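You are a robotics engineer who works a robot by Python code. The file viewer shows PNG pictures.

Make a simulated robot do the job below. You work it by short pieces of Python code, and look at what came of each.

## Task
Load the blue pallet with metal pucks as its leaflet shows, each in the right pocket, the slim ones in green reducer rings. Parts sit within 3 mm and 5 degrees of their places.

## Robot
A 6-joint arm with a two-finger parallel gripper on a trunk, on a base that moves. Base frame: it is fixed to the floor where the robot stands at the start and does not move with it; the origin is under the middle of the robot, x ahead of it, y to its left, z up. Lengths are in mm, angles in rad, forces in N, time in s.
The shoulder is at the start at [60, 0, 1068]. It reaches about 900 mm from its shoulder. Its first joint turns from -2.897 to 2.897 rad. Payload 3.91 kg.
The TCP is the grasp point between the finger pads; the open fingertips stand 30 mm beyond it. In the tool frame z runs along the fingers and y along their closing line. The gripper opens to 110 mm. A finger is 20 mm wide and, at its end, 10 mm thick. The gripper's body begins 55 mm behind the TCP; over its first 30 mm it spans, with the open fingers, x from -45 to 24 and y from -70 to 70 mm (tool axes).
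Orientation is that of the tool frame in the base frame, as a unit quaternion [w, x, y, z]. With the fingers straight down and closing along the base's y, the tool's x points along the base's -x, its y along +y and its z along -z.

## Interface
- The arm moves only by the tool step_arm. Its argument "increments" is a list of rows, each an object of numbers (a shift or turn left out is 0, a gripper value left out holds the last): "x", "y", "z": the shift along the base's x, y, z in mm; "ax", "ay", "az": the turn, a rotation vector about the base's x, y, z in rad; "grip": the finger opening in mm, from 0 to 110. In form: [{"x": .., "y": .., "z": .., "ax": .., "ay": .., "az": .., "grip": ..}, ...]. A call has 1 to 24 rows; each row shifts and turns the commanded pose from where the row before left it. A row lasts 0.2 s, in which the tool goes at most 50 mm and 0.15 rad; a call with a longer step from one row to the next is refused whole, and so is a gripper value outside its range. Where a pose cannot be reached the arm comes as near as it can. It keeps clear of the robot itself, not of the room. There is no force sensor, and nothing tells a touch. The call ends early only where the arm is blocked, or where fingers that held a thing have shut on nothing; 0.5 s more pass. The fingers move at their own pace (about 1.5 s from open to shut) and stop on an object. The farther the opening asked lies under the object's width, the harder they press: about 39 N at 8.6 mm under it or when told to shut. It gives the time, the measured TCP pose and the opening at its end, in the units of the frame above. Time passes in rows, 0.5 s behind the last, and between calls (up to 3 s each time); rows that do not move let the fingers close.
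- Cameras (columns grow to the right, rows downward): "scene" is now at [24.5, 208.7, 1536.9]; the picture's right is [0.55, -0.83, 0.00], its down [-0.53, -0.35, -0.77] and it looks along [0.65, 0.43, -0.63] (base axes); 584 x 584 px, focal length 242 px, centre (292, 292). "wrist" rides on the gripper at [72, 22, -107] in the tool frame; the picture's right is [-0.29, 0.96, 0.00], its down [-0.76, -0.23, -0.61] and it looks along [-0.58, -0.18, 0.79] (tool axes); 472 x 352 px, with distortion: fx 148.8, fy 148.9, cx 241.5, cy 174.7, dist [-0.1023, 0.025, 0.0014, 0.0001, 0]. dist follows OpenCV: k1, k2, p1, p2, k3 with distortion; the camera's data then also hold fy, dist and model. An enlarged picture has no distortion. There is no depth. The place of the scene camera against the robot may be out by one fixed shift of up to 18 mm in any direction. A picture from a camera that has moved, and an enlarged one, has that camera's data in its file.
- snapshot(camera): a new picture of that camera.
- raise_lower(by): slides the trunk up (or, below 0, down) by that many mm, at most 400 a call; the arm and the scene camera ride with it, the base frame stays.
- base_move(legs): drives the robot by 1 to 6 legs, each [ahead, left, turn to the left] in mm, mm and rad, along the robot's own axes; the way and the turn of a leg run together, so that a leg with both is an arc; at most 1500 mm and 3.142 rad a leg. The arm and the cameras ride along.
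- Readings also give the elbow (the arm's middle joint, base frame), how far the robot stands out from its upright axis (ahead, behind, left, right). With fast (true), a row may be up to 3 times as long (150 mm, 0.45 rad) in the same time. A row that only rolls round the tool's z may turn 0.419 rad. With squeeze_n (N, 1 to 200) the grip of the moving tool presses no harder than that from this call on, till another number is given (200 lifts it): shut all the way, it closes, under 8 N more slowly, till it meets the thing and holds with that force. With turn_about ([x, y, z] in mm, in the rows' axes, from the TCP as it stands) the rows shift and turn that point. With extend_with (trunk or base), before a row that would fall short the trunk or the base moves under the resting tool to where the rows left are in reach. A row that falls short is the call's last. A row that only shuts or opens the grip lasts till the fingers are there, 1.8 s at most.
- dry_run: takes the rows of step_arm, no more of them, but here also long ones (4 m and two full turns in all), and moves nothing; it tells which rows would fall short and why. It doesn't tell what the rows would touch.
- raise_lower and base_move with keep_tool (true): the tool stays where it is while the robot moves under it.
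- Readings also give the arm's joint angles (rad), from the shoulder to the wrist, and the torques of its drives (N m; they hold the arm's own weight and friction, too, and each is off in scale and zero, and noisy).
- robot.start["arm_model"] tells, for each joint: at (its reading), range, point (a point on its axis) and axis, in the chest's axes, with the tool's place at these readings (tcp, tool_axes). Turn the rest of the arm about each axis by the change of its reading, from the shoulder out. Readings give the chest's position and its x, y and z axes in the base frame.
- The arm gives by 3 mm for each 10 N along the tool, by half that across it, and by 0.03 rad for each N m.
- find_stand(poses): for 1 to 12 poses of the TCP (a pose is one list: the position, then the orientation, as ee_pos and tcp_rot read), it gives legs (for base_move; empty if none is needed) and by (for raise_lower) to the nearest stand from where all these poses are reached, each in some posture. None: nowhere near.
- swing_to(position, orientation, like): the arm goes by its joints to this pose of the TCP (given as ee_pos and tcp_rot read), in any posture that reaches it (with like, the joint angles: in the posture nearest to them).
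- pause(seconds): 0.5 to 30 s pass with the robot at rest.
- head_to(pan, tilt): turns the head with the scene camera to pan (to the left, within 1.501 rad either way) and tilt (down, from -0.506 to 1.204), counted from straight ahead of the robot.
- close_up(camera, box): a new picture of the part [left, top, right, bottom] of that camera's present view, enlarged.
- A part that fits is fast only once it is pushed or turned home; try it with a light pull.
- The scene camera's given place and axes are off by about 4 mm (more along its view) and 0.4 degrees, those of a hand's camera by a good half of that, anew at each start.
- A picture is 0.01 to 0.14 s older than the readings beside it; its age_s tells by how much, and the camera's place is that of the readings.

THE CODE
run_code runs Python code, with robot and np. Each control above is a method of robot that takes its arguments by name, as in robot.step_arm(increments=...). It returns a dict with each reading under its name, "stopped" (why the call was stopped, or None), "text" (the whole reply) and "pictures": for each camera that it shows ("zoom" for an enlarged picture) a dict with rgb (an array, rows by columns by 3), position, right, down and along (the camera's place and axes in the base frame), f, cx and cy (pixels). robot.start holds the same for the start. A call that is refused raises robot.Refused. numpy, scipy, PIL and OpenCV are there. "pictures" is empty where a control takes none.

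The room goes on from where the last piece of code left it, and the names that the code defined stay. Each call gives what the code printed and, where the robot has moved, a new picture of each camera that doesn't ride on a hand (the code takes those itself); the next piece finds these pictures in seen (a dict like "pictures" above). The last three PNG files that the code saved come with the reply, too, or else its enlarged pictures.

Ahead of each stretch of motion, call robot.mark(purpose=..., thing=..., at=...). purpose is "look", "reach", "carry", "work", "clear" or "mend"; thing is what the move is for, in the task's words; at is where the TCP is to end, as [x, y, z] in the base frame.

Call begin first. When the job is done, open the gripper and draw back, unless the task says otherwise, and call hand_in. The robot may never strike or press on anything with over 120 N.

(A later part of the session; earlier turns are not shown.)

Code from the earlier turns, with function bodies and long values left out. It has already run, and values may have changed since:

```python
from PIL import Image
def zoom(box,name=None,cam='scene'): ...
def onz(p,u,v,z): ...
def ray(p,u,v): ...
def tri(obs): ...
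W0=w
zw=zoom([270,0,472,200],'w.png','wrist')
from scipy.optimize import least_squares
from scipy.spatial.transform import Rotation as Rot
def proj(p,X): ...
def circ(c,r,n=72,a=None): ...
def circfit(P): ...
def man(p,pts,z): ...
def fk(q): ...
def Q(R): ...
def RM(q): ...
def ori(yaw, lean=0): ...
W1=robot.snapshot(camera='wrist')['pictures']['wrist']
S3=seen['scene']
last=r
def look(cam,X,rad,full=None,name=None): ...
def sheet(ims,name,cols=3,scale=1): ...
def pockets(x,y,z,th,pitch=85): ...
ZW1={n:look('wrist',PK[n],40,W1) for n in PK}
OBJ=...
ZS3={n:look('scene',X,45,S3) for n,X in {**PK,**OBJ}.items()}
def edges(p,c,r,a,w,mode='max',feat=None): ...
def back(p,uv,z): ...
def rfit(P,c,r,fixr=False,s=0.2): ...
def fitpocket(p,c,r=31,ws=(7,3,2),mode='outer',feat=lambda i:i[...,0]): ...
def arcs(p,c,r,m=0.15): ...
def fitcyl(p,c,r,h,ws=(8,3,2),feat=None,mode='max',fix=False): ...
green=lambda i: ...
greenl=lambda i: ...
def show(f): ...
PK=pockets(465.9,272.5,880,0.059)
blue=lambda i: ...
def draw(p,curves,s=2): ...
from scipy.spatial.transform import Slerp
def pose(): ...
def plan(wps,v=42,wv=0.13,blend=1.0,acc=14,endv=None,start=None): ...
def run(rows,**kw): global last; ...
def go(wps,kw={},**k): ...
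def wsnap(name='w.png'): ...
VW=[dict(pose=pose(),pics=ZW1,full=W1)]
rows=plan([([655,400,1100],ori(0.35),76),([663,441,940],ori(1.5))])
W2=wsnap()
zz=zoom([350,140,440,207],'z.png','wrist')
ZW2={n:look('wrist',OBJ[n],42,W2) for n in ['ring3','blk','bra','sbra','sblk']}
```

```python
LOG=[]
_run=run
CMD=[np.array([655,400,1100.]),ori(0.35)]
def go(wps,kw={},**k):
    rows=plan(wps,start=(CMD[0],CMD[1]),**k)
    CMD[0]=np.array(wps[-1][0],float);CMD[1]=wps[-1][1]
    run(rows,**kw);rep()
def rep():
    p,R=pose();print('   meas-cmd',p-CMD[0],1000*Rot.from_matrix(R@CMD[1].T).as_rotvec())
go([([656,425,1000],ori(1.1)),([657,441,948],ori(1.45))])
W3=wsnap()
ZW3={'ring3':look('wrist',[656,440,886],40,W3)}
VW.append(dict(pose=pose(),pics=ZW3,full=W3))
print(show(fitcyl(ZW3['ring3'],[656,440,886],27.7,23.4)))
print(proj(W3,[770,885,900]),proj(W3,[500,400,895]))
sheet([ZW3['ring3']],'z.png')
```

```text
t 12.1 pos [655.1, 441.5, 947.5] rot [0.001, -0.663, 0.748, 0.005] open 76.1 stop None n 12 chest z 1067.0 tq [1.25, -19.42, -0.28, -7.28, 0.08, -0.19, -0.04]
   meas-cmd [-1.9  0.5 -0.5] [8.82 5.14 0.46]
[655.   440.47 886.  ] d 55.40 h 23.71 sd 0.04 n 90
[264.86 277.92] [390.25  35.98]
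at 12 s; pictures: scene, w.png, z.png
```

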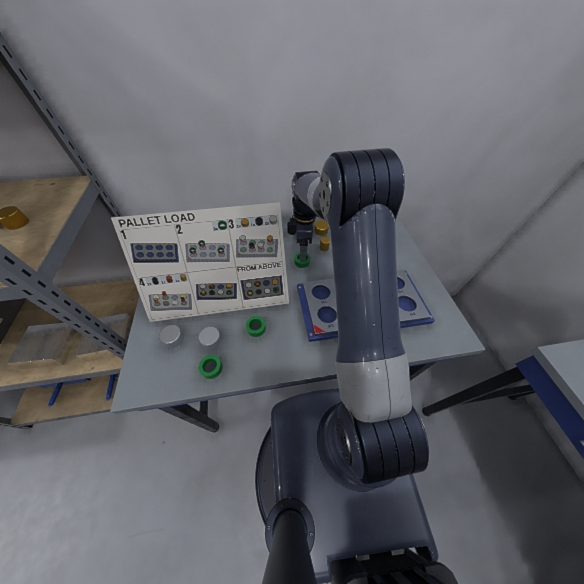

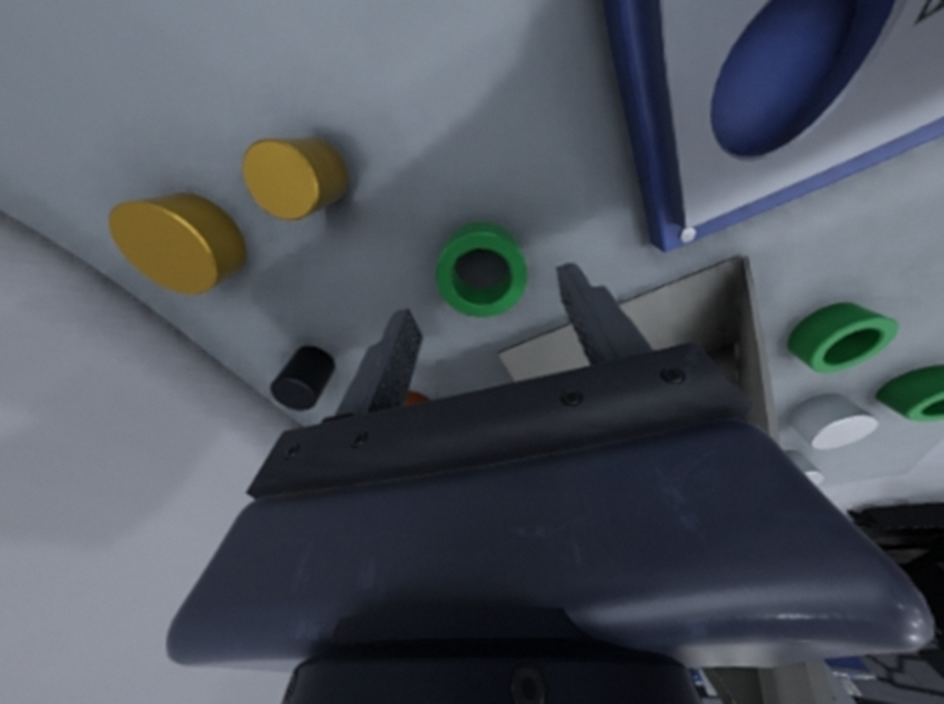

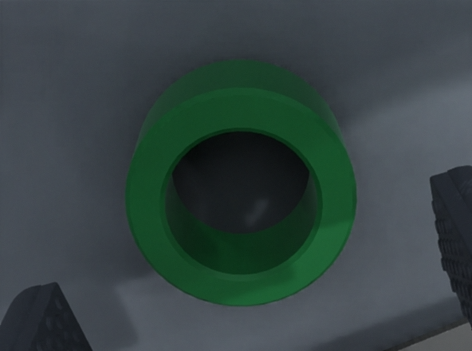

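```python
KIND=dict(ring1='ring',ring2='ring',ring3='ring',sil1='wide',sil2='wide',blk='wide',bra='wide',sbra='slim',sblk='slim',scop='slim')
M=dict(zt=862.,px=464.,py=278.,pz=896.,th=0.06,pitch=81.2,rp=29.6,r_ring=27.7,r_wide=27.7,r_slim=17.8,h_ring=25.,h_wide=31.,h_slim=40.,ch=0.8,
       c0=0.,c1=0.,c2=0.,c3=0.,c4=0.,c5=0.)
for n,xy in dict(ring3=(655,440.5),blk=(643,208),bra=(816.5,343),sbra=(719,348),sblk=(822,459),ring2=(403,606),ring1=(295,728),sil2=(379,738),sil1=(395,850)).items(): M[n+'x'],M[n+'y']=xy
OBS=[]
def corr(p,vi,m=None):
    m=m or M
    A=np.stack([p['right'],p['down'],p['along']],1)
    U,_,Vt=np.linalg.svd(A);A=U@Vt
    pos=p['position']+A@np.array([m['c0'],m['c1'],m['c2']])
    A=A@Rot.from_rotvec(np.array([m['c3'],m['c4'],m['c5']])/1000).as_matrix()
    if vi is not None and f'v{vi}_0' in m:
        v=np.array([m[f'v{vi}_{k}'] for k in range(6)]);Rv=Rot.from_rotvec(v[3:]/1000).as_matrix();t=VW[vi]['pose'][0]
        pos=t+Rv@(pos-t)+v[:3];A=Rv@A
    q=dict(p);q.update(position=pos,right=A[:,0],down=A[:,1],along=A[:,2]);return q
def pk(m=None):
    m=m or M;return pockets(m['px'],m['py'],m['pz'],m['th'],m['pitch'])
def top(n): return np.array([M[n+'x'],M[n+'y'],M['zt']+M['h_'+KIND[n]]])
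def addobs(vi,n,ws=(5,2,1.2),quiet=False,**k):
    V=VW[vi]
    if n not in V['pics']: V['pics'][n]=look('wrist',top(n) if n in KIND else pk()[n],38,V['full'])
    p0=V['pics'][n];p=corr(p0,vi)
    OBS[:]=[o for o in OBS if not(o[0]==vi and o[2]==n)]
    if n in KIND:
        kd=KIND[n]
        if kd=='ring' and not k: k=dict(feat=green,mode='fall')
        f=fitcyl(p,top(n)-[0,0,M['ch']],M['r_'+kd],M['h_'+kd]-2*M['ch'],ws,**k)
        good=f['n']>=35 and f['sd']<0.2 and abs(f['r']-M['r_'+kd])<1
        if not quiet: print(vi,n,show(f),'' if good else 'REJ')
        if good: OBS.append((vi,p0,n,'t',f['ut']));OBS.append((vi,p0,n,'b',f['ub']))
    else:
        c,r,uv,sd=fitpocket(p,pk()[n],M['rp'],ws=(3,2,1))
        good=len(uv)>=30 and sd<0.12 and abs(r-M['rp'])<0.7
        if not quiet: print(vi,n,c,round(2*r,2),len(uv),round(sd,2),'' if good else 'REJ')
        if good: OBS.append((vi,p0,n,'p',uv))
def obsres(o,m,P):
    vi,p0,n,kind,uv=o;p=corr(p0,vi,m);uv=uv[::3]
    if kind=='p': c=P[n];return np.linalg.norm(back(p,uv,c[2])[:,:2]-c[:2],axis=1)-m['rp']
    kd=KIND[n];c=np.array([m[n+'x'],m[n+'y']]);r=m['r_'+kd];ch=m['ch']
    z,s=(m['zt']+m['h_'+kd],-1) if kind=='t' else (m['zt'],1)
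    return np.minimum(np.linalg.norm(back(p,uv,z+s*ch)[:,:2]-c,axis=1)-r,np.linalg.norm(back(p,uv,z)[:,:2]-c,axis=1)-r+ch)
EXTRA=[]
def bundle(verbose=True):
    for vi in {o[0] for o in OBS}:
        for k in range(6): M.setdefault(f'v{vi}_{k}',0.)
    keys=list(M);x0=np.array([M[k] for k in keys])
    sig=np.array([(0.4 if int(k[-1])<3 else 1.5) if k[0]=='v' else ((2 if int(k[1])<3 else 4) if k in('c0','c1','c2','c3','c4','c5') else (0.2 if k=='ch' else 100)) for k in keys])
    mu=np.array([0 if k[0]=='v' or k in('c0','c1','c2','c3','c4','c5') else (0.9 if k=='ch' else M[k]) for k in keys])
    idx={k:i for i,k in enumerate(keys)};x=x0.copy()
    for it in range(4):
        m=dict(zip(keys,x));H=np.diag(1/sig**2);g=(x-mu)/sig**2;allr=[]
        for o in OBS:
            if len(o[4])<3: continue
            dep=[f'c{k}' for k in range(6)]+[f'v{o[0]}_{k}' for k in range(6)]
            dep+=['px','py','pz','th','pitch','rp'] if o[3]=='p' else [o[2]+'x',o[2]+'y','zt','ch','r_'+KIND[o[2]],'h_'+KIND[o[2]]]
            r0=obsres(o,m,pk(m));J=[]
            for k in dep:
                e=1e-5 if k=='th' else 1e-3;m[k]+=e;J.append((obsres(o,m,pk(m))-r0)/e);m[k]-=e
            J=np.array(J).T;w=1/0.25**2/(1+(r0/(0.4 if it else 5))**2);ii=[idx[k] for k in dep]
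            H[np.ix_(ii,ii)]+=J.T@(J*w[:,None]);g[ii]+=J.T@(w*r0);allr.append(r0)
        x=x-np.linalg.solve(H,g)
    M.update(zip(keys,map(float,x)));sd=dict(zip(keys,np.sqrt(np.diag(np.linalg.inv(H)))))
    print('rms',np.concatenate(allr).std().round(3))
    if verbose:
        print('; '.join(f"{k} {M[k]:.{4 if k=='th' else 2}f}±{sd[k]:.2f}" for k in keys if k[0]!='v'))
        for vi in sorted({o[0] for o in OBS})[-5:]: print(vi,np.array([M[f'v{vi}_{k}'] for k in range(6)]))
for n in ['A1','A2','A3','A4','B1','B2','B3','B4','ring3']: addobs(0,n)
for n in ['B1','B2','B3','ring3','blk','bra','sbra','sblk']: addobs(1,n)
for n in ['B1','ring3','bra','sbra','sblk','ring2','sil2']: addobs(2,n,ws=(9,3,1.5))
bundle()
sheet([zoom([185,120,305,210],None,'wrist')],'z.png',scale=2)
```

```text
0 A1 [416.5  397.39 896.  ] 59.16 90 0.04 
0 A2 [421.18 316.25 896.  ] 59.25 90 0.04 
0 A3 [425.89 234.82 896.  ] 59.31 90 0.05 
0 A4 [430.71 153.37 896.  ] 59.51 90 0.06 
0 B1 [497.69 402.16 896.  ] 59.24 90 0.04 
0 B2 [502.58 320.86 896.  ] 59.37 90 0.06 
0 B3 [507.24 239.56 896.  ] 59.38 90 0.05 
0 B4 [511.52 159.41 896.  ] 56.79 75 0.18 REJ
0 ring3 [656.03 439.41 886.2 ] d 55.31 h 23.22 sd 0.03 n 90 
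1 B1 [497.62 402.72 896.  ] 59.15 49 0.05 
1 B2 [502.17 321.58 896.  ] 59.19 50 0.04 
1 B3 [506.75 240.34 896.  ] 59.24 50 0.05 
1 ring3 [655.77 439.92 886.2 ] d 55.48 h 23.14 sd 0.04 n 90 
1 blk [643.09 208.26 892.2 ] d 55.54 h 29.42 sd 0.08 n 88 
1 bra [816.33 342.81 892.2 ] d 55.49 h 29.41 sd 0.11 n 83 
1 sbra [719.34 347.9  901.2 ] d 35.60 h 38.83 sd 0.18 n 87 
1 sblk [822.51 459.5  901.2 ] d 35.72 h 39.47 sd 0.04 n 90 
2 B1 [497.84 403.   896.  ] 58.64 53 0.14 REJ
2 ring3 [654.92 440.3  886.2 ] d 55.23 h 23.48 sd 0.04 n 90 
2 bra [815.25 343.65 892.2 ] d 54.70 h 31.49 sd 0.20 n 85 
2 sbra [718.65 348.69 901.2 ] d 35.72 h 39.61 sd 0.10 n 89 
2 sblk [822.22 460.82 901.2 ] d 35.61 h 40.44 sd 0.15 n 89 
2 ring2 [406.79 608.11 886.2 ] d 54.56 h 24.94 sd 0.15 n 90 
2 sil2 [380.49 737.16 892.2 ] d 53.85 h 31.50 sd 0.20 n 83 
rms 0.136
zt 861.98±2.20; px 463.29±0.81; py 278.46±0.76; pz 895.75±2.16; th 0.0577±0.00; pitch 81.36±0.22; rp 29.63±0.08; r_ring 27.63±0.09; r_wide 27.72±0.10; r_slim 17.67±0.07; h_ring 25.41±0.22; h_wide 31.23±0.20; h_slim 41.57±0.28; ch 1.04±0.11; c0 -0.29±0.56; c1 0.14±1.32; c2 0.13±1.62; c3 3.02±1.19; c4 0.70±2.12; c5 0.77±2.53; ring3x 654.85±0.51; ring3y 439.83±0.54; blkx 642.38±0.96; blky 208.69±0.94; brax 814.64±0.98; bray 343.14±0.99; sbrax 717.86±0.73; sbray 348.33±0.75; sblkx 819.86±0.92; sblky 459.16±0.92; ring2x 408.19±0.85; ring2y 606.52±0.86; ring1x 295.00±100.00; ring1y 728.00±100.00; sil2x 382.79±1.18; sil2y 733.80±1.25; sil1x 395.00±100.00; sil1y 850.00±100.00
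0 [-0.23 -0.03 -0.02  1.07 -0.68 -0.29]
1 [ 0.28  0.08 -0.3  -0.18  0.94  1.02]
2 [-0.04 -0.05  0.31 -0.23 -0.91 -0.76]
at 12 s; pictures: z.png
```

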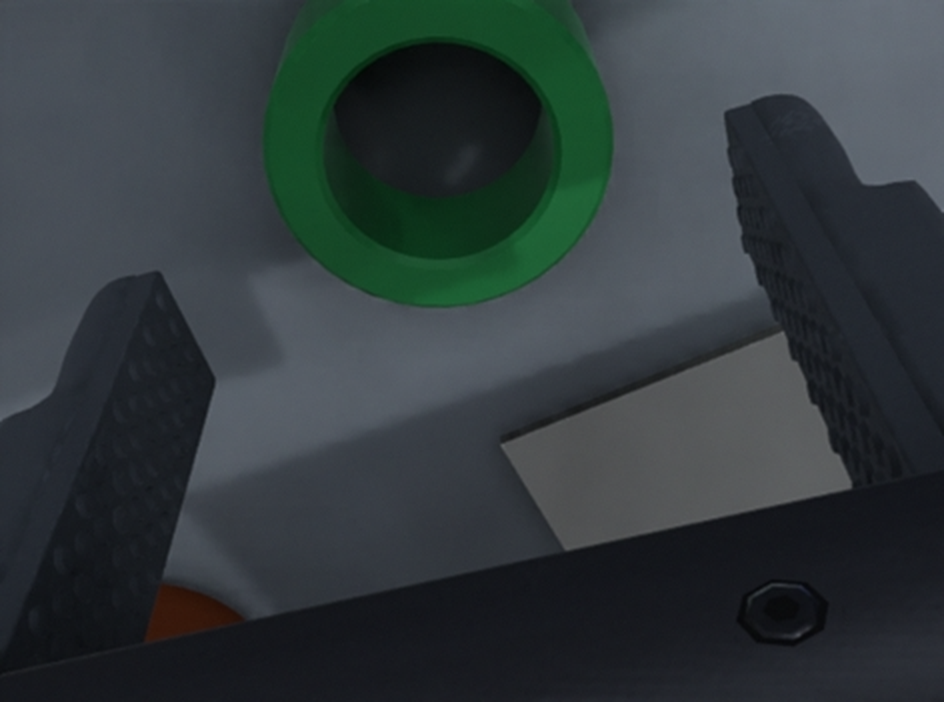

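```python
zf=zoom([185,120,305,210],None,'wrist')
def intool(p,ps=None):
    t,R=ps or pose();q=corr(p,None)
    q.update(position=R.T@(q['position']-t),right=R.T@q['right'],down=R.T@q['down'],along=R.T@q['along']);return q
q=intool(zf);print(q['position'])
for z in (27,28,29,30,31,32):
    P=back(q,np.array([[160,271],[215,380],[725,112]])/2,z);print(z,P[:,:2].ravel(),P[2,1]-P[0,1])
# pocket depth and bore
for n in ['A4','A3','B4']:
    p=corr(ZW1[n],0);c=pk()[n];at,_=arcs(p,c,28);at=at[12:-12]
    uv=edges(p,c-[0,0,12.5],28.1,at,2.0,'max')
    s=least_squares(lambda x:np.linalg.norm(back(p,uv,c[2]-x[0])[:,:2]-c[:2],axis=1)-28.1,[12],loss='cauchy',f_scale=0.2);print(n,s.x,np.median(abs(s.fun)))
p=corr(VW[2]['pics']['B1'],2);c=pk()['B1']
p2=corr(ZW3['ring3'],2);t=top('ring3')
for zz_,mode in((1.3,'rise'),(0,'rise')):
    print(fitpocket(p2,t-[0,0,zz_],18.2+(1.3-zz_),ws=(0.7,0.5),mode=mode,feat=lambda i:i[...,1])[:2])
sheet([draw(p,[circ(c,M['rp']),circ(c-[0,0,1.5],28.1),circ(c-[0,0,12.5],28.1)]),draw(p2,[circ(t,19.4),circ(t-[0,0,1.3],18.1),circ(t-[0,0,1],27.6)])],'z.png',2)
```

```text
[  72.54   21.76 -106.65]
27 [ 11.97 -36.42  -6.62 -36.62  11.99  39.59] 76.01205767568331
28 [ 11.52 -36.86  -7.21 -37.06  11.53  39.72] 76.58081342299481
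29 [ 11.06 -37.29  -7.81 -37.5   11.08  39.86] 77.14956917030634
30 [ 10.61 -37.73  -8.4  -37.93  10.63  39.99] 77.71832491761784
31 [ 10.16 -38.16  -8.99 -38.37  10.18  40.12] 78.28708066492935
32 [  9.7  -38.6   -9.58 -38.81   9.72  40.26] 78.85583641224086
A4 [12.26] 0.04582594042392607
A3 [12.23] 0.04231249838676021
B4 [12.27] 0.039965226741081494
(array([654.98, 439.98, 886.09]), np.float64(18.244916608856776))
(array([654.94, 439.92, 887.39]), np.float64(19.4628567145452))
at 12 s; pictures: z.png
```

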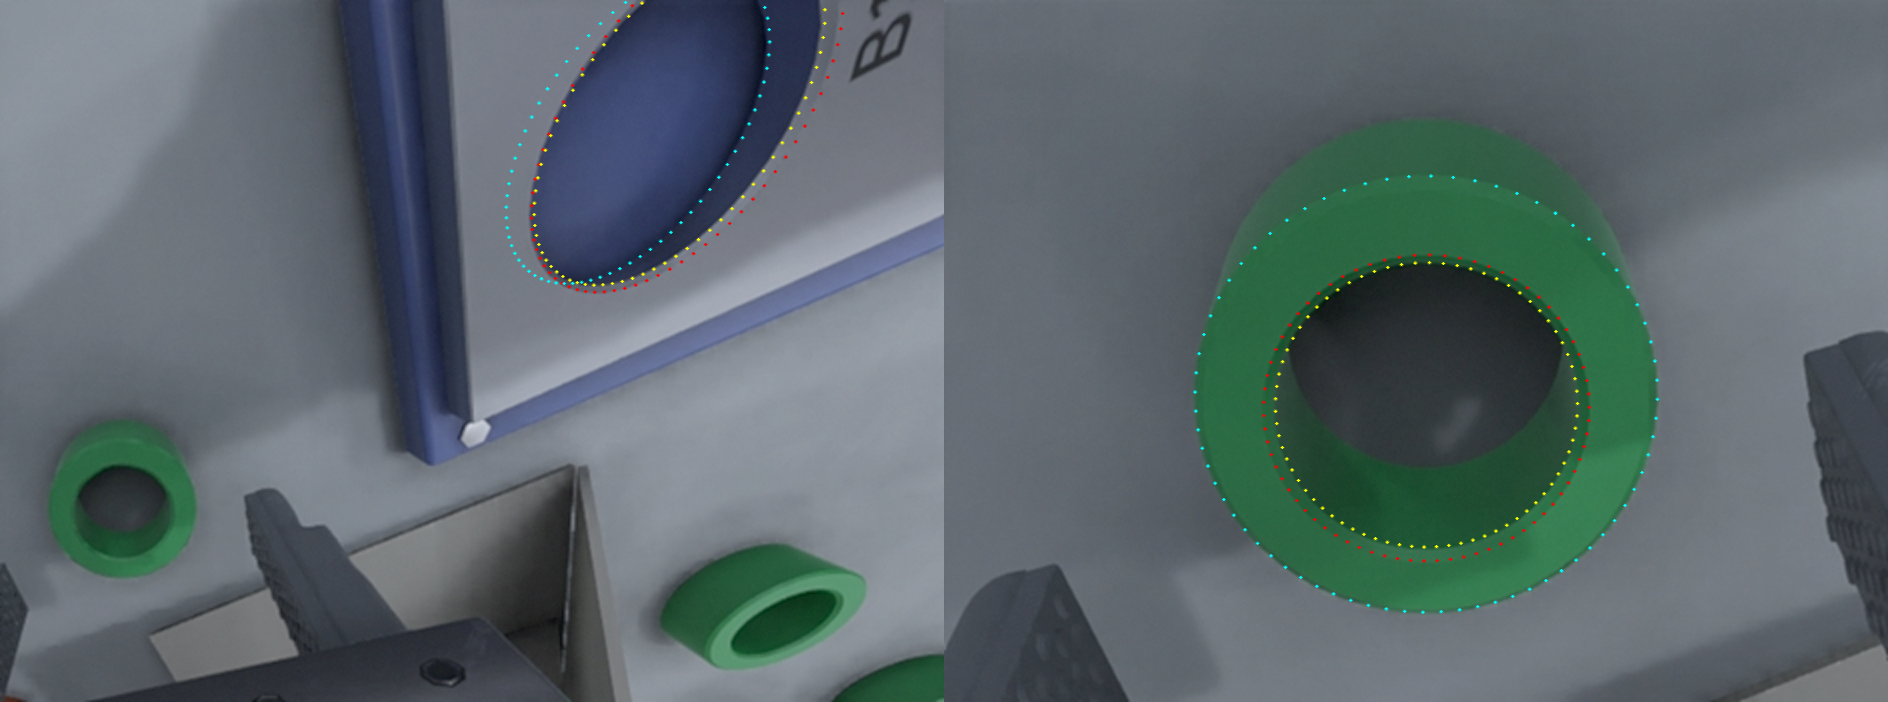

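```python
TIP=np.array([0.7,1.0,30.5])
def bias(): return pose()[0]-CMD[0]
def grasp(n,depth):
    global HELD
    p,R=pose();tgt=top(n)-[0,0,depth]-R@TIP
    c=tgt-bias()
    rows=plan([(c,CMD[1])],start=tuple(CMD),acc=10,endv=7)
    # finish the sideways part early
    lat=np.array([sum(r['x'] for r in rows),sum(r['y'] for r in rows)]);k=max(1,len(rows)//2)
    for i,r in enumerate(rows): r['x'],r['y']=map(float,lat/k if i<k else (0,0))
    rows+=[{'grip':0}]
    CMD[0]=c;run(rows);rep();print('   tgt err',pose()[0]-tgt)
    p,R=pose();HELD=dict(n=n,top=R.T@(top(n)-p),ax=R.T@np.array([0,0,1.]));print(HELD)
def heldfit(full=None,name='z.png',ws=(2.5,1.5,1)):
    n=HELD['n'];kd=KIND[n];p,R=pose();t=p+R@HELD['top']
    z=look('wrist',t,36 if kd!='slim' else 30,full);q=corr(z,None)
    k=dict(feat=green,mode='fall') if kd=='ring' else {}
    f=fitcyl(q,t-[0,0,M['ch']],M['r_'+kd],M['h_'+kd]-2*M['ch'],ws,**k)
    print('held',show(f),'tool',R.T@(f['c']+[0,0,M['ch']]-p))
    im=draw(q,[circ(f['c'],f['r']),circ(f['c']-[0,0,f['h']],f['r'])])
    if name: sheet([im],name)
    return f,q
robot.mark(purpose='reach',thing='green reducer ring',at=[656,440,908])
grasp('ring3',9.5)
f,q=heldfit()
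```

```text
t 14.6 pos [657.6, 439.7, 909.1] rot [0.002, -0.662, 0.749, 0.001] open 54.5 stop None n 6 chest z 1067.0 tq [1.63, -20.03, -0.12, -6.89, 0.0, -0.15, 0.01]
   meas-cmd [-0.38  0.06  0.21] [ 4.15 -1.67 -2.36]
   tgt err [ 1.52 -0.44  0.71]
{'n': 'ring3', 'top': array([ 0.3 ,  2.77, 21.71]), 'ax': array([-0., -0., -1.])}
held [655.1  437.4  886.35] d 54.61 h 23.18 sd 0.07 n 89 tool [ 2.68  2.22 21.7 ]
at 15 s; pictures: scene, z.png
```

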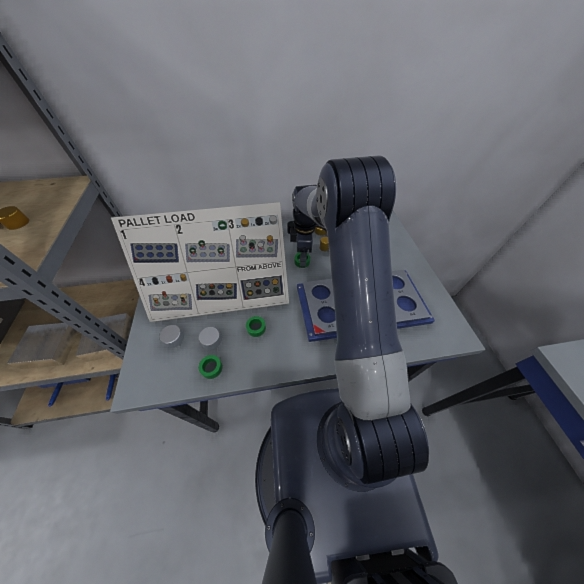

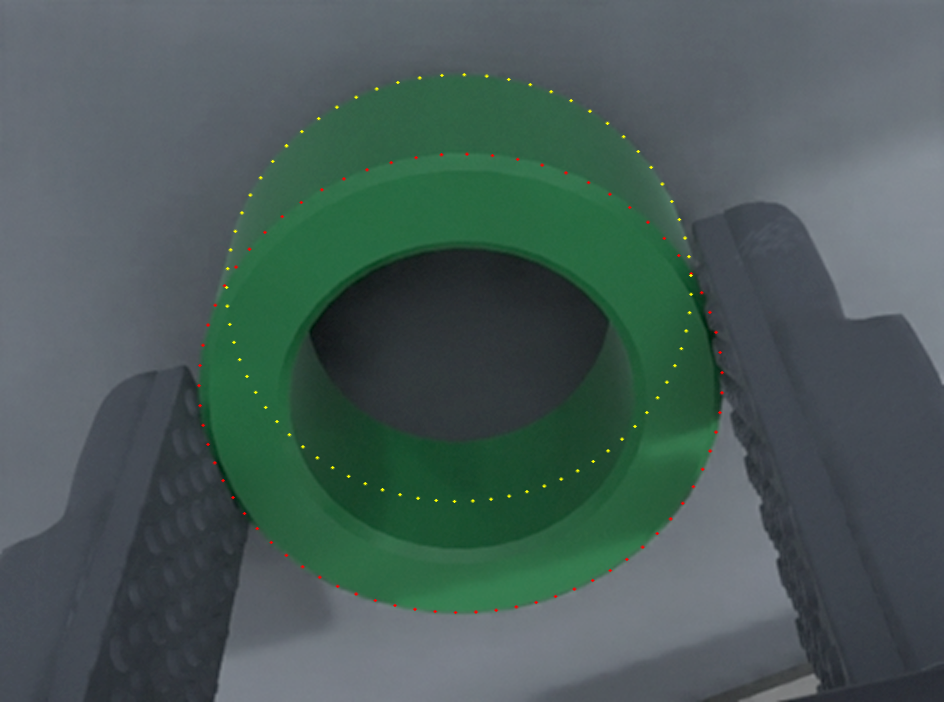

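```python
W4=wsnap(None)
def camA(p):
    A=np.stack([p['right'],p['down'],p['along']],1);U,_,Vt=np.linalg.svd(A);return U@Vt
PAIRS=[((np.array(robot.start['ee_pos']),RM(robot.start['tcp_rot'])),W0)]+[(V['pose'],V['full']) for V in VW]+[(pose(),W4)]
for (t,R),w_ in PAIRS: print(R.T@(w_['position']-t),1000*Rot.from_matrix(R.T@camA(w_)).as_rotvec())
TC=np.mean([R.T@(w_['position']-t) for (t,R),w_ in PAIRS],0);RC=Rot.from_matrix([R.T@camA(w_) for (t,R),w_ in PAIRS]).mean().as_matrix()
print(TC,RC.T.round(4).tolist())
def cpose(w_):
    R=camA(w_)@RC.T;return w_['position']-R@TC,R
for w_,c,Rc in[(W2,[655,400,1100],ori(.35)),(W3,[657,441,948],ori(1.45)),(W4,CMD[0],CMD[1])]:
    t,R=cpose(w_);print(t,t-c,1000*Rot.from_matrix(R@Rc.T).as_rotvec())
```

```text
[  72.1   20.6 -107.2] [-447.55 -607.61 1789.74]
[  71.64   20.28 -104.95] [-451.49 -606.86 1788.84]
[  73.26   21.17 -106.95] [-449.67 -606.13 1790.88]
[  72.64   22.09 -106.66] [-448.98 -605.76 1790.5 ]
[  74.33   22.86 -105.95] [-450.47 -605.9  1791.82]
[  72.79   21.4  -106.34] [[-0.2907, 0.9568, -0.0], [-0.7598, -0.2308, -0.6078], [-0.5815, -0.1766, 0.7941]]
[ 653.11  398.43 1097.89] [-1.89 -1.57 -2.11] [ 0.66 -1.7  -2.65]
[654.41 441.65 947.76] [-2.59  0.65 -0.24] [8.02 5.37 0.48]
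[655.9  438.37 908.69] [-2.08 -1.27 -0.2 ] [ 4.56 -0.46 -3.45]
at 15 s; pictures: none, as the robot has not moved
```

```python
TC=np.array([72.05,21.9,-106.8])
def reframe(p,t,R):
    q=dict(p);q.update(position=R.T@(p['position']-t),right=R.T@p['right'],down=R.T@p['down'],along=R.T@p['along']);return q
def newview(name='w.png'):
    w_=wsnap(name);VW.append(dict(pose=cpose(w_),pics={},full=w_,cmd=(CMD[0].copy(),CMD[1].copy()),read=pose()));return len(VW)-1
def vpose(vi):
    t,R=VW[vi]['pose'];v=np.array([M.get(f'v{vi}_{k}',0) for k in range(6)])
    return t+v[:3],Rot.from_rotvec(v[3:]/1000).as_matrix()@R
def fit5(q,t,R0,kd,ws=(3,1.5,1),tiltsig=0.02,h=None,**k):
    r=M['r_'+kd];h=h or M['h_'+kd];ch=M['ch'];x=np.r_[t,0,0]
    if kd=='ring' and not k: k=dict(feat=green,mode='fall')
    fr=lambda x:reframe(q,x[:3],Rot.from_rotvec([x[3],x[4],0]).as_matrix()@R0)
    for w in ws:
        o=fr(x);at,ab=arcs(o,np.zeros(3),r)
        ut=edges(o,[0,0,-ch],r,at,w,**k);ub=edges(o,[0,0,-h+ch],r,ab,w,**k)
        def f(x):
            o=fr(x);n_=lambda uv,z:np.linalg.norm(back(o,uv,z)[:,:2],axis=1)
            return np.r_[np.minimum(n_(ut,-ch)-r,n_(ut,0)-r+ch),np.minimum(n_(ub,-h+ch)-r,n_(ub,-h)-r+ch),np.repeat(x[3:]/tiltsig*0.1,16)]
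        x=least_squares(f,x,loss='soft_l1',f_scale=0.4,x_scale=[1,1,1,.02,.02]).x
        x=least_squares(f,x,loss='cauchy',f_scale=0.15,x_scale=[1,1,1,.02,.02]).x
    res=f(x)[:-32];Ro=Rot.from_rotvec([x[3],x[4],0]).as_matrix()@R0
    im=draw(fr(x),[circ([0,0,-ch],r),circ([0,0,-h+ch],r)])
    return x[:3],Ro,res,im
def heldview(vi,**k):
    kd=KIND[HELD['n']];t,R=vpose(vi);tp=t+R@HELD['top']
    z=look('wrist',tp-[0,0,0 if kd!='slim' else 8],38 if kd!='slim' else 34,VW[vi]['full']);VW[vi]['pics']['held']=z
    c,Ro,res,im=fit5(corr(z,vi),tp,np.eye(3),kd,**k)
    HELD['top']=R.T@(c-t);HELD['ax']=R.T@Ro[:,2];bot=c-Ro[:,2]*M['h_'+kd]
    print('held top(tool)',HELD['top'],'tilt',Ro[:2,2]*1000,'bottom',bot,'inl',(abs(res)<0.3).sum(),len(res),'sd',res[abs(res)<0.3].std().round(3))
    return bot,im
def carry(pn,R,clear=10,via=None,zup=None,ring=False):
    kd=KIND[HELD['n']];P=pk()[pn].copy()
    if ring: P[2]+=M['h_ring']-DEP
    tgt=P+[0,0,clear+M['h_'+kd]]-R@HELD['top']-BIAS
    robot.mark(purpose='carry',thing=NAME[HELD['n']],at=[float(v) for v in tgt-[0,0,clear+(M['h_ring'] if ring else DEP)]])
    p=CMD[0];zup=zup or tgt[2]+28
    d=tgt-p;d[2]=0;d/=np.linalg.norm(d)
    wps=[([p[0],p[1],zup],CMD[1])]+(via or [])+[([tgt[0]-d[0]*5,tgt[1]-d[1]*5,zup],R),(tgt,R)]
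    go(wps,endv=11)
DEP=12.25;BIAS=np.array([-1.3,-0.5,-0.6])
NAME=dict(ring1='green reducer ring',ring2='green reducer ring',ring3='green reducer ring',sil1='wide silver puck',sil2='wide silver puck',blk='wide black puck',bra='wide brass puck',sbra='slim brass puck',sblk='slim black puck',scop='slim copper puck')
vi=newview(None);b,im=heldview(vi)
carry('B2',ori(1.45),zup=972)
vi=newview();
for n in ['A1','A2','B1','A3','B3']: addobs(vi,n)
bundle()
b,im=heldview(vi);print('off',b-pk()['B2'])
sheet([im],'z.png')
```

```text
held top(tool) [-0.4   0.94 22.37] tilt [-1.37 -0.31] bottom [655.48 438.19 860.45] inl 89 90 sd 0.069
t 17.8 pos [502.9, 320.7, 954.6] rot [0.002, -0.662, 0.749, 0.002] open 54.0 stop None n 10 chest z 1067.0 tq [0.64, -13.94, -0.18, -6.39, 0.0, -0.07, 0.07]
   meas-cmd [-0.84 -0.7   0.47] [ 5.65 -0.34 -2.36]
4 A1 [413.9  397.19 895.75] 59.41 54 0.04 
4 A2 [418.73 315.76 895.75] 59.45 89 0.06 
4 B1 [495.33 402.2  895.75] 59.77 30 0.14 REJ
4 A3 [423.44 234.32 895.75] 59.35 54 0.04 
4 B3 [504.96 239.08 895.75] 59.48 90 0.05 
rms 0.129
zt 861.23±2.10; px 462.90±0.48; py 277.42±0.48; pz 895.20±2.06; th 0.0575±0.00; pitch 81.59±0.15; rp 29.71±0.06; r_ring 27.71±0.07; r_wide 27.81±0.09; r_slim 17.72±0.06; h_ring 25.48±0.21; h_wide 31.30±0.19; h_slim 41.67±0.26; ch 1.03±0.11; c0 -0.98±0.42; c1 -0.01±1.27; c2 0.07±1.60; c3 2.97±1.07; c4 0.31±1.53; c5 1.10±1.81; ring3x 655.05±0.41; ring3y 439.21±0.42; blkx 642.49±0.56; blky 207.37±0.60; brax 815.28±0.72; bray 342.18±0.65; sbrax 718.23±0.50; sbray 347.42±0.50; sblkx 820.54±0.72; sblky 458.53±0.67; ring2x 407.76±0.79; ring2y 606.48±0.75; ring1x 295.00±100.00; ring1y 728.00±100.00; sil2x 382.35±1.06; sil2y 734.10±1.07; sil1x 395.00±100.00; sil1y 850.00±100.00
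0 [-0.31 -0.04  0.35  1.02 -0.56  0.  ]
1 [ 0.35  0.1  -0.01 -0.23  1.03  1.25]
2 [-0.52 -0.41  0.16 -0.44 -0.66 -0.65]
4 [ 0.49  0.36 -0.5   0.47 -0.2  -0.67]
held top(tool) [ 0.23  0.27 22.12] tilt [ 5.71 -0.5 ] bottom [502.21 320.65 906.61] inl 83 90 sd 0.124
off [ 0.93  0.16 11.42]
at 18 s; pictures: scene, w.png, z.png
```

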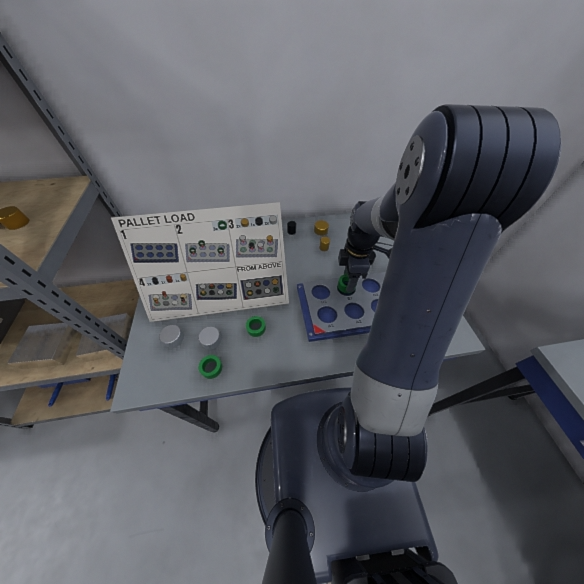

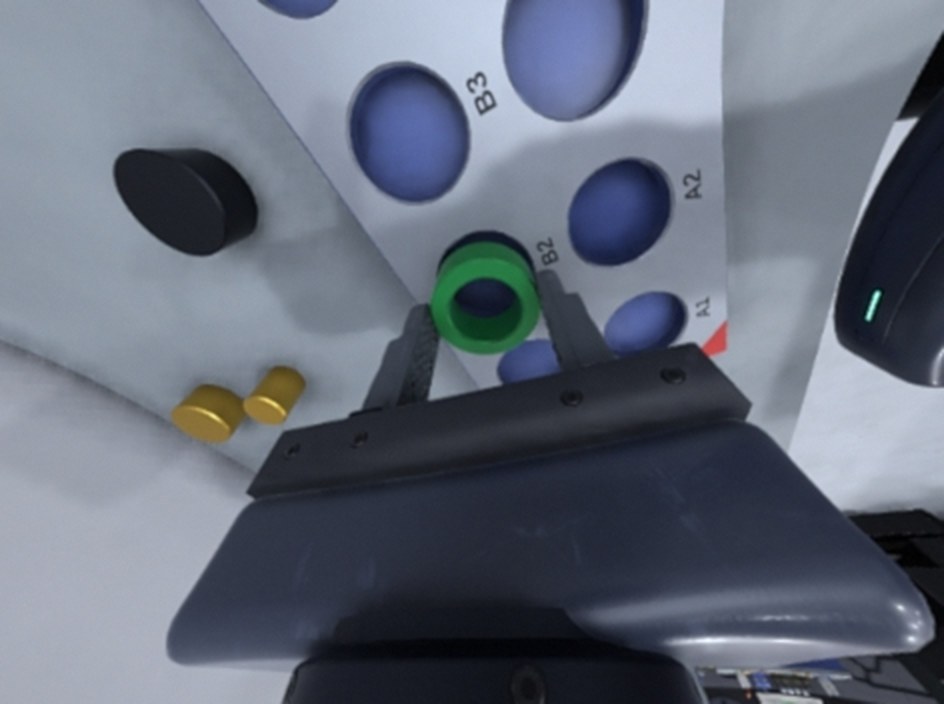

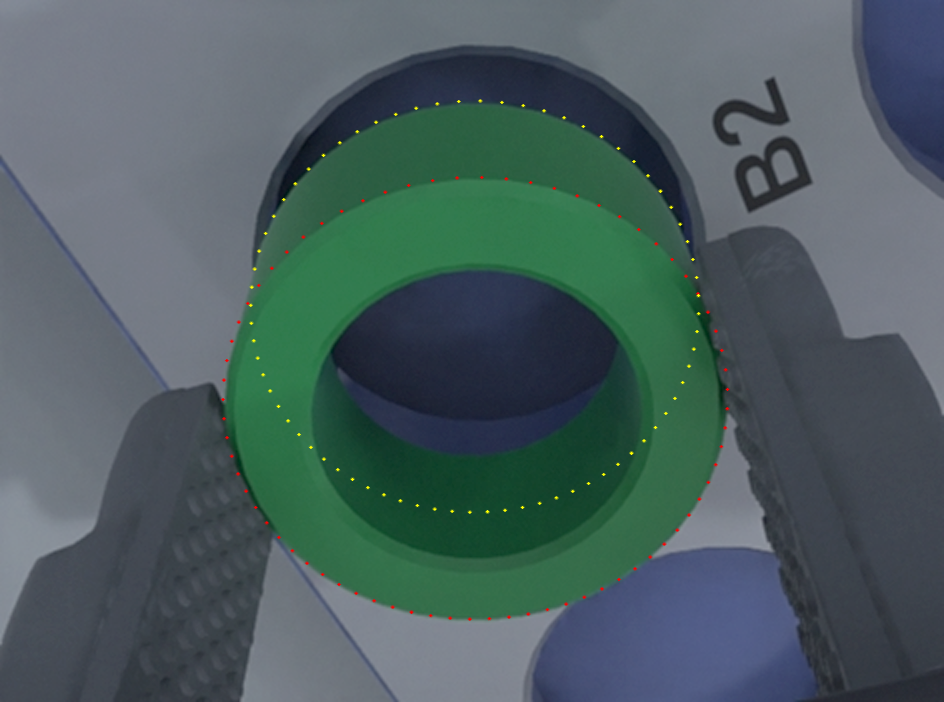

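```python
def insert(off,depth,press=1.0):
    dz=off[2]+depth+press;a=max(off[2]-3,1)
    rows=[dict(x=float(-off[0]),y=float(-off[1]),z=float(-a*0.45)),dict(z=float(-a*0.55))]
    rest=dz-a;st=[3.,3.]
    k=int(np.ceil((rest-6-2)/5.));st+=[(rest-8)/k]*k+[2.]
    rows+=[dict(z=float(-s)) for s in st]
    CMD[0]=CMD[0]+[-off[0],-off[1],-dz];run(rows);rep()
insert(b-pk()['B2'],DEP)
vi=newview()
for n in ['A1','A2','A3','B3']: addobs(vi,n)
bundle(False)
b,im=heldview(vi);print('off',b-pk()['B2'],'pose-cmd',vpose(vi)[0]-CMD[0],vpose(vi-1)[0]-VW[vi-1]['cmd'][0])
sheet([im,zoom([380,20,472,220],None,'wrist')],'z.png')
```

```text
t 19.5 pos [501.9, 320.1, 929.8] rot [0.002, -0.662, 0.75, 0.002] open 54.0 stop None n 7 chest z 1067.0 tq [1.09, -13.82, -0.14, -5.68, -0.02, -0.16, 0.03]
   meas-cmd [-0.91 -1.14  0.34] [ 5.64 -0.34 -3.69]
5 A1 [415.59 394.76 895.2 ] 58.8 48 0.06 
5 A2 [420.32 314.12 895.2 ] 58.97 86 0.06 
5 A3 [424.98 233.33 895.2 ] 58.87 50 0.05 
5 B3 [505.92 237.98 895.2 ] 59.15 90 0.05 
rms 0.123
held top(tool) [-4.86 -0.65 26.43] tilt [ 0.4  74.41] bottom [502.94 322.05 878.05] inl 62 90 sd 0.126
off [  1.4    1.92 -16.55] pose-cmd [-1.14 -2.18  0.45] [-1.11 -1.17 -0.25]
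at 20 s; pictures: scene, w.png, z.png
```

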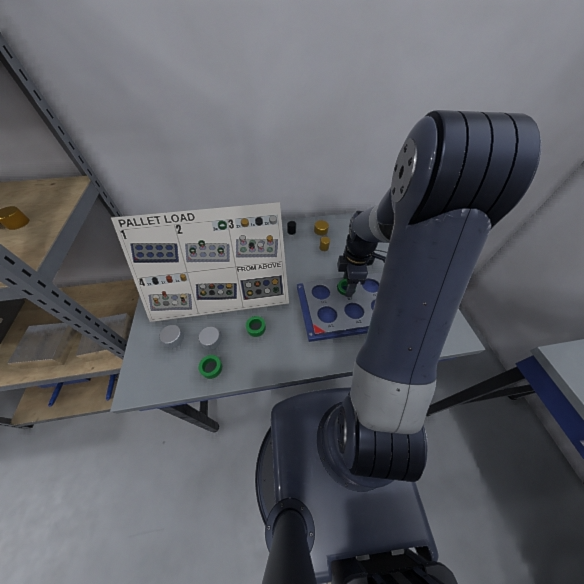

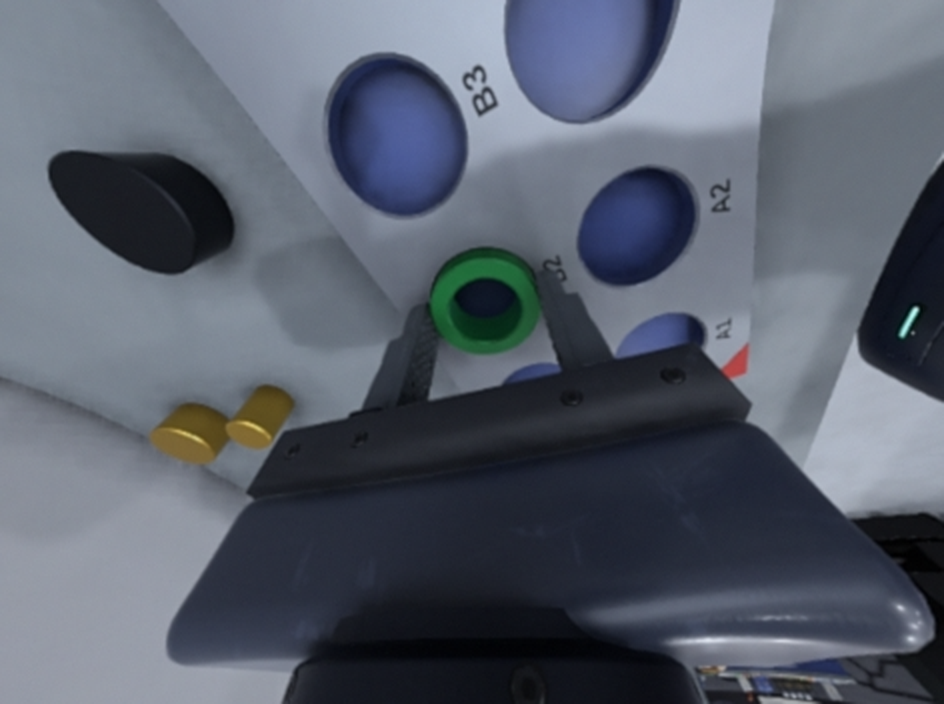

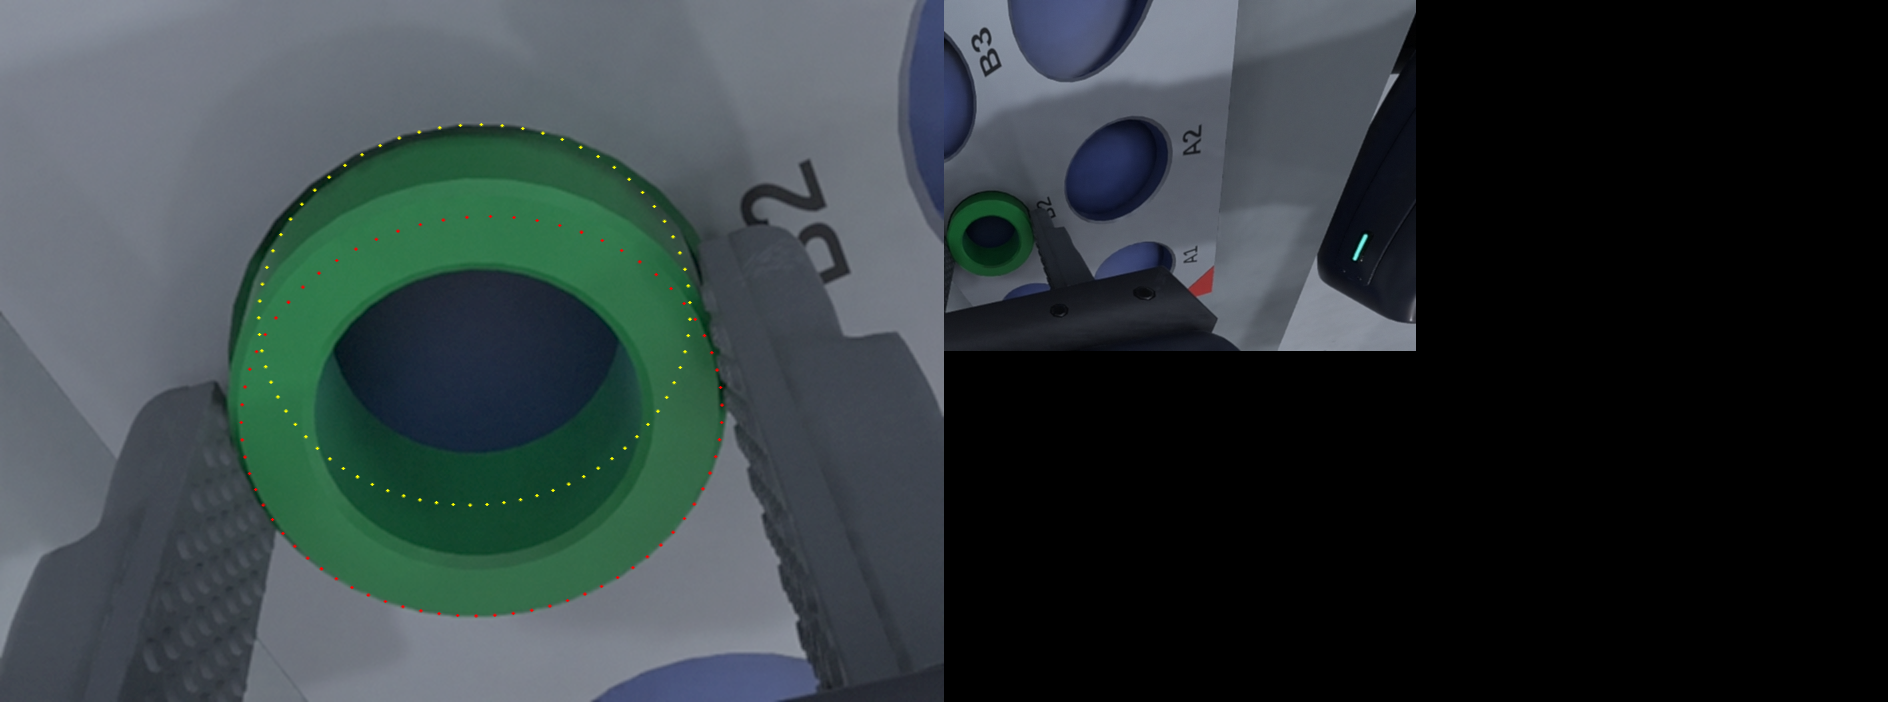

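```python
def release_and_reach(n,R,via=None,open1=70,open2=72,zup=975,hov=22):
    p=CMD[0].copy()
    robot.mark(purpose='clear',thing=NAME[HELD['n']],at=[float(p[0]),float(p[1]),float(zup)])
    run([{'grip':open1}])
    tgt=top(n)+[0,0,hov]-R@TIP-BIAS
    robot.mark(purpose='reach',thing=NAME[n],at=[float(v) for v in tgt-[0,0,hov+10]])
    go([([p[0],p[1],zup],CMD[1])]+(via or [])+[([tgt[0],tgt[1],max(zup,tgt[2]+10)],R,open2),(tgt,R)],endv=12)
TIP=np.array([0.3,0.4,30.5]);BIAS=np.array([-1.2,-1.0,0.])
release_and_reach('ring2',ori(1.45),via=[([425,460,975],ori(1.45))],open1=72)
vi=newview()
for n in ['ring2','ring1','sil2','A1','B1']: addobs(vi,n,ws=(8,3,1.2))
OBS[:]=[o for o in OBS if not(o[0]==2 and o[2] in('ring2','sil2'))]
bundle();print(vpose(vi)[0]-CMD[0],top('ring2'),vpose(vi)[0])
```

```text
t 20.3 pos [502.2, 320.6, 929.9] rot [0.002, -0.662, 0.749, 0.001] open 71.8 stop None n 1 chest z 1067.0 tq [1.06, -13.35, -0.63, -5.43, -0.04, -0.17, 0.01]
t 23.9 pos [408.2, 607.0, 935.7] rot [0.002, -0.662, 0.75, 0.001] open 71.8 stop None n 13 chest z 1067.9 tq [1.22, -11.82, -0.41, -5.64, 0.01, -0.18, -0.06]
   meas-cmd [-0.85 -0.78 -3.06] [ 4.15 -1.67 -3.69]
6 ring2 [407.63 606.3  885.22] d 55.19 h 22.97 sd 0.05 n 90 
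6 ring1 [297.94 727.99 885.22] d 47.78 h 31.35 sd 0.26 n 34 REJ
6 sil2 [379.26 733.21 891.07] d 62.27 h 26.14 sd 0.29 n 42 REJ
numpy/_core/_methods.py:222: RuntimeWarning: Degrees of freedom <= 0 for slice
  ret = _var(a, axis=axis, dtype=dtype, out=out, ddof=ddof,
numpy/_core/_methods.py:180: RuntimeWarning: invalid value encountered in divide
  arrmean = um.true_divide(arrmean, div, out=arrmean,
numpy/_core/_methods.py:214: RuntimeWarning: invalid value encountered in scalar divide
  ret = ret.dtype.type(ret / rcount)
6 A1 [415.15 396.91 894.59] 59.53 0 nan REJ
6 B1 [496.73 401.72 894.59] 59.53 0 nan REJ
rms 0.11
zt 860.37±2.08; px 463.05±0.41; py 276.91±0.42; pz 894.41±2.04; th 0.0592±0.00; pitch 81.77±0.13; rp 29.78±0.05; r_ring 27.87±0.08; r_wide 27.81±0.09; r_slim 17.76±0.06; h_ring 25.03±0.45; h_wide 31.64±0.39; h_slim 41.79±0.35; ch 1.02±0.17; c0 -1.25±0.40; c1 0.02±1.26; c2 0.09±1.60; c3 2.70±1.00; c4 1.45±1.49; c5 0.07±1.68; ring3x 655.51±0.40; ring3y 439.44±0.41; blkx 643.13±0.48; blky 207.04±0.54; brax 816.12±0.65; bray 342.35±0.61; sbrax 718.93±0.45; sbray 347.42±0.46; sblkx 821.38±0.67; sblky 459.01±0.63; ring2x 407.79±0.54; ring2y 606.82±0.56; ring1x 295.00±100.00; ring1y 728.00±100.00; sil2x 381.77±100.00; sil2y 734.39±100.00; sil1x 395.00±100.00; sil1y 850.00±100.00
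1 [ 0.43  0.16  0.01 -0.12  0.88  1.23]
2 [-0.39 -0.47 -0.26 -1.01 -1.42 -0.41]
4 [ 0.44 -0.15 -0.92  0.04 -0.48 -0.43]
5 [-0.09  0.55  0.47  1.4   1.09 -0.47]
6 [ 0.    0.    0.42  0.05  0.06 -0.  ]
[-0.34 -2.37 -3.61] [407.79 606.82 885.4 ] [408.71 605.41 935.14]
at 24 s; pictures: scene, w.png
```

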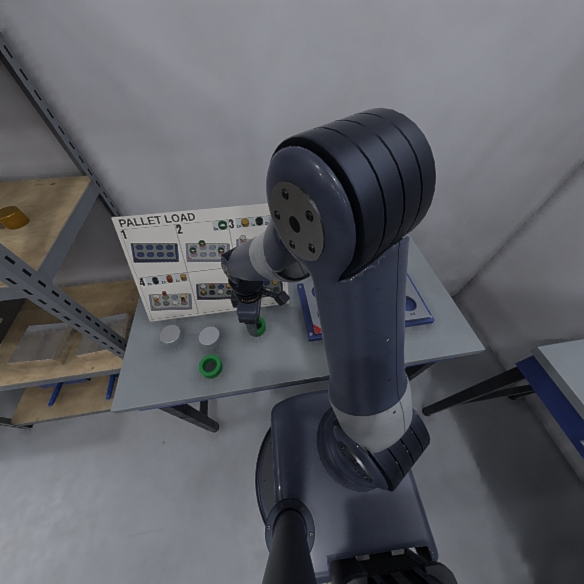

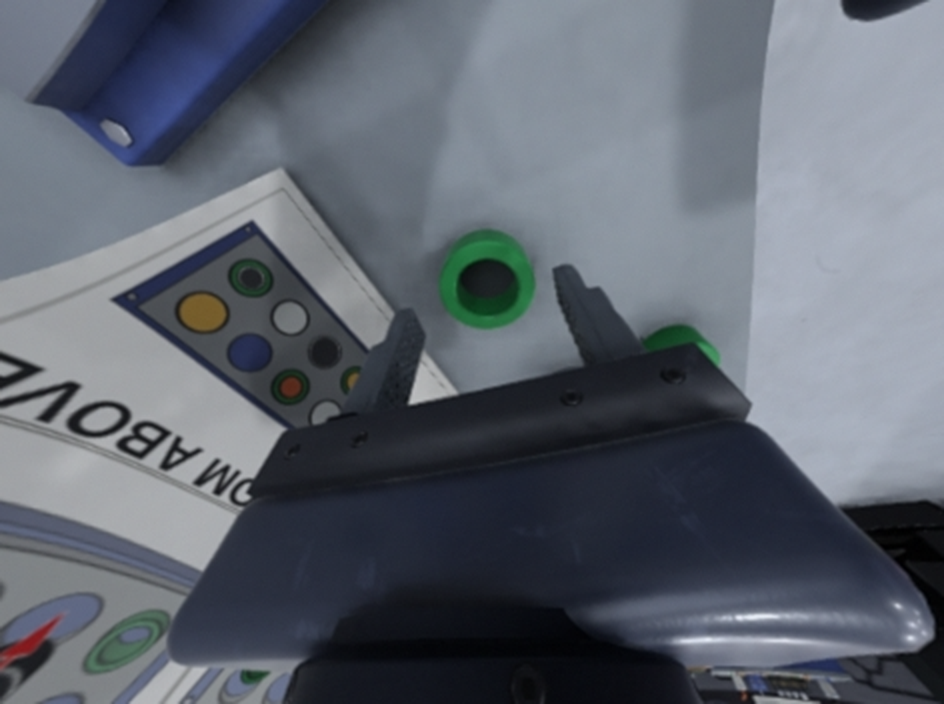

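```python
import warnings;warnings.filterwarnings('ignore')
rr=robot.snapshot(camera='wrist');w_=rr['pictures']['wrist'];print(rr.get('time'),rr.get('ee_pos'),rr.get('chest position'),cpose(w_)[0]-CMD[0])
# scene camera (after the drive): fit its pose to the known parts, then locate the left ones
SF={}
for n,X in dict(ring1=[293.9,741.7,875],ring2=[404,619,875],ring3=[658.8,448.6,875],sil1=[396.3,863.4,878],sil2=[379.6,750.9,878],blk=[649.5,209.3,878],sbra=[725.7,354.3,890],sblk=[830.3,469.8,890]).items():
    kd=KIND[n];f=fitcyl(ZS3[n],X,18.2 if kd=='slim' else 28.65,dict(slim=41,ring=24.1,wide=30.1)[kd],ws=(3,2,1.5),fix=True);SF[n]=proj(S3,f['c']-[0,0,f['h']/2])
for n,c in dict(A2=[421.16,317.95],A3=[426.3,233.84],B1=[500.06,407.79],B2=[505.18,323.53],B3=[510.33,239.52],B4=[515.43,155.59]).items(): SF[n]=proj(S3,c+[880])
mid=lambda n: top(n)-[0,0,M['h_'+KIND[n]]/2] if n in KIND else pk()[n]
def scorr(p,x):
    R=Rot.from_rotvec(x[3:]/1000).as_matrix();q=dict(p);q.update(position=p['position']+x[:3],right=R@p['right'],down=R@p['down'],along=R@p['along']);return q
kn=[n for n in SF if n not in('ring1','sil1','sil2')]
s=least_squares(lambda x:np.r_[np.concatenate([proj(scorr(S3,x),mid(n))-SF[n] for n in kn])/0.15,x[:3]/12,x[3:]/7],np.zeros(6));SX=s.x;print(SX,s.fun*0.15)
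for n in('ring1','sil1','sil2'):
    X=onz(scorr(S3,SX),*SF[n],mid(n)[2]);print(n,X);M[n+'x'],M[n+'y']=map(float,X[:2])
```

```text
None None None [-0.34 -2.37 -4.03]
[10.16 -5.61 -8.14 -3.7  -3.22 -6.33] [ 0.03 -0.11 -0.02  0.06  0.02 -0.06 -0.03  0.    0.02 -0.01 -0.    0.07
  0.    0.01 -0.01  0.07 -0.03  0.03  0.   -0.01  0.02 -0.06  0.13 -0.07
 -0.1  -0.08 -0.07 -0.14]
ring1 [300.67 726.71 872.89]
sil1 [398.79 842.38 876.19]
sil2 [382.15 734.1  876.19]
at 24 s; pictures: none, as the robot has not moved
```

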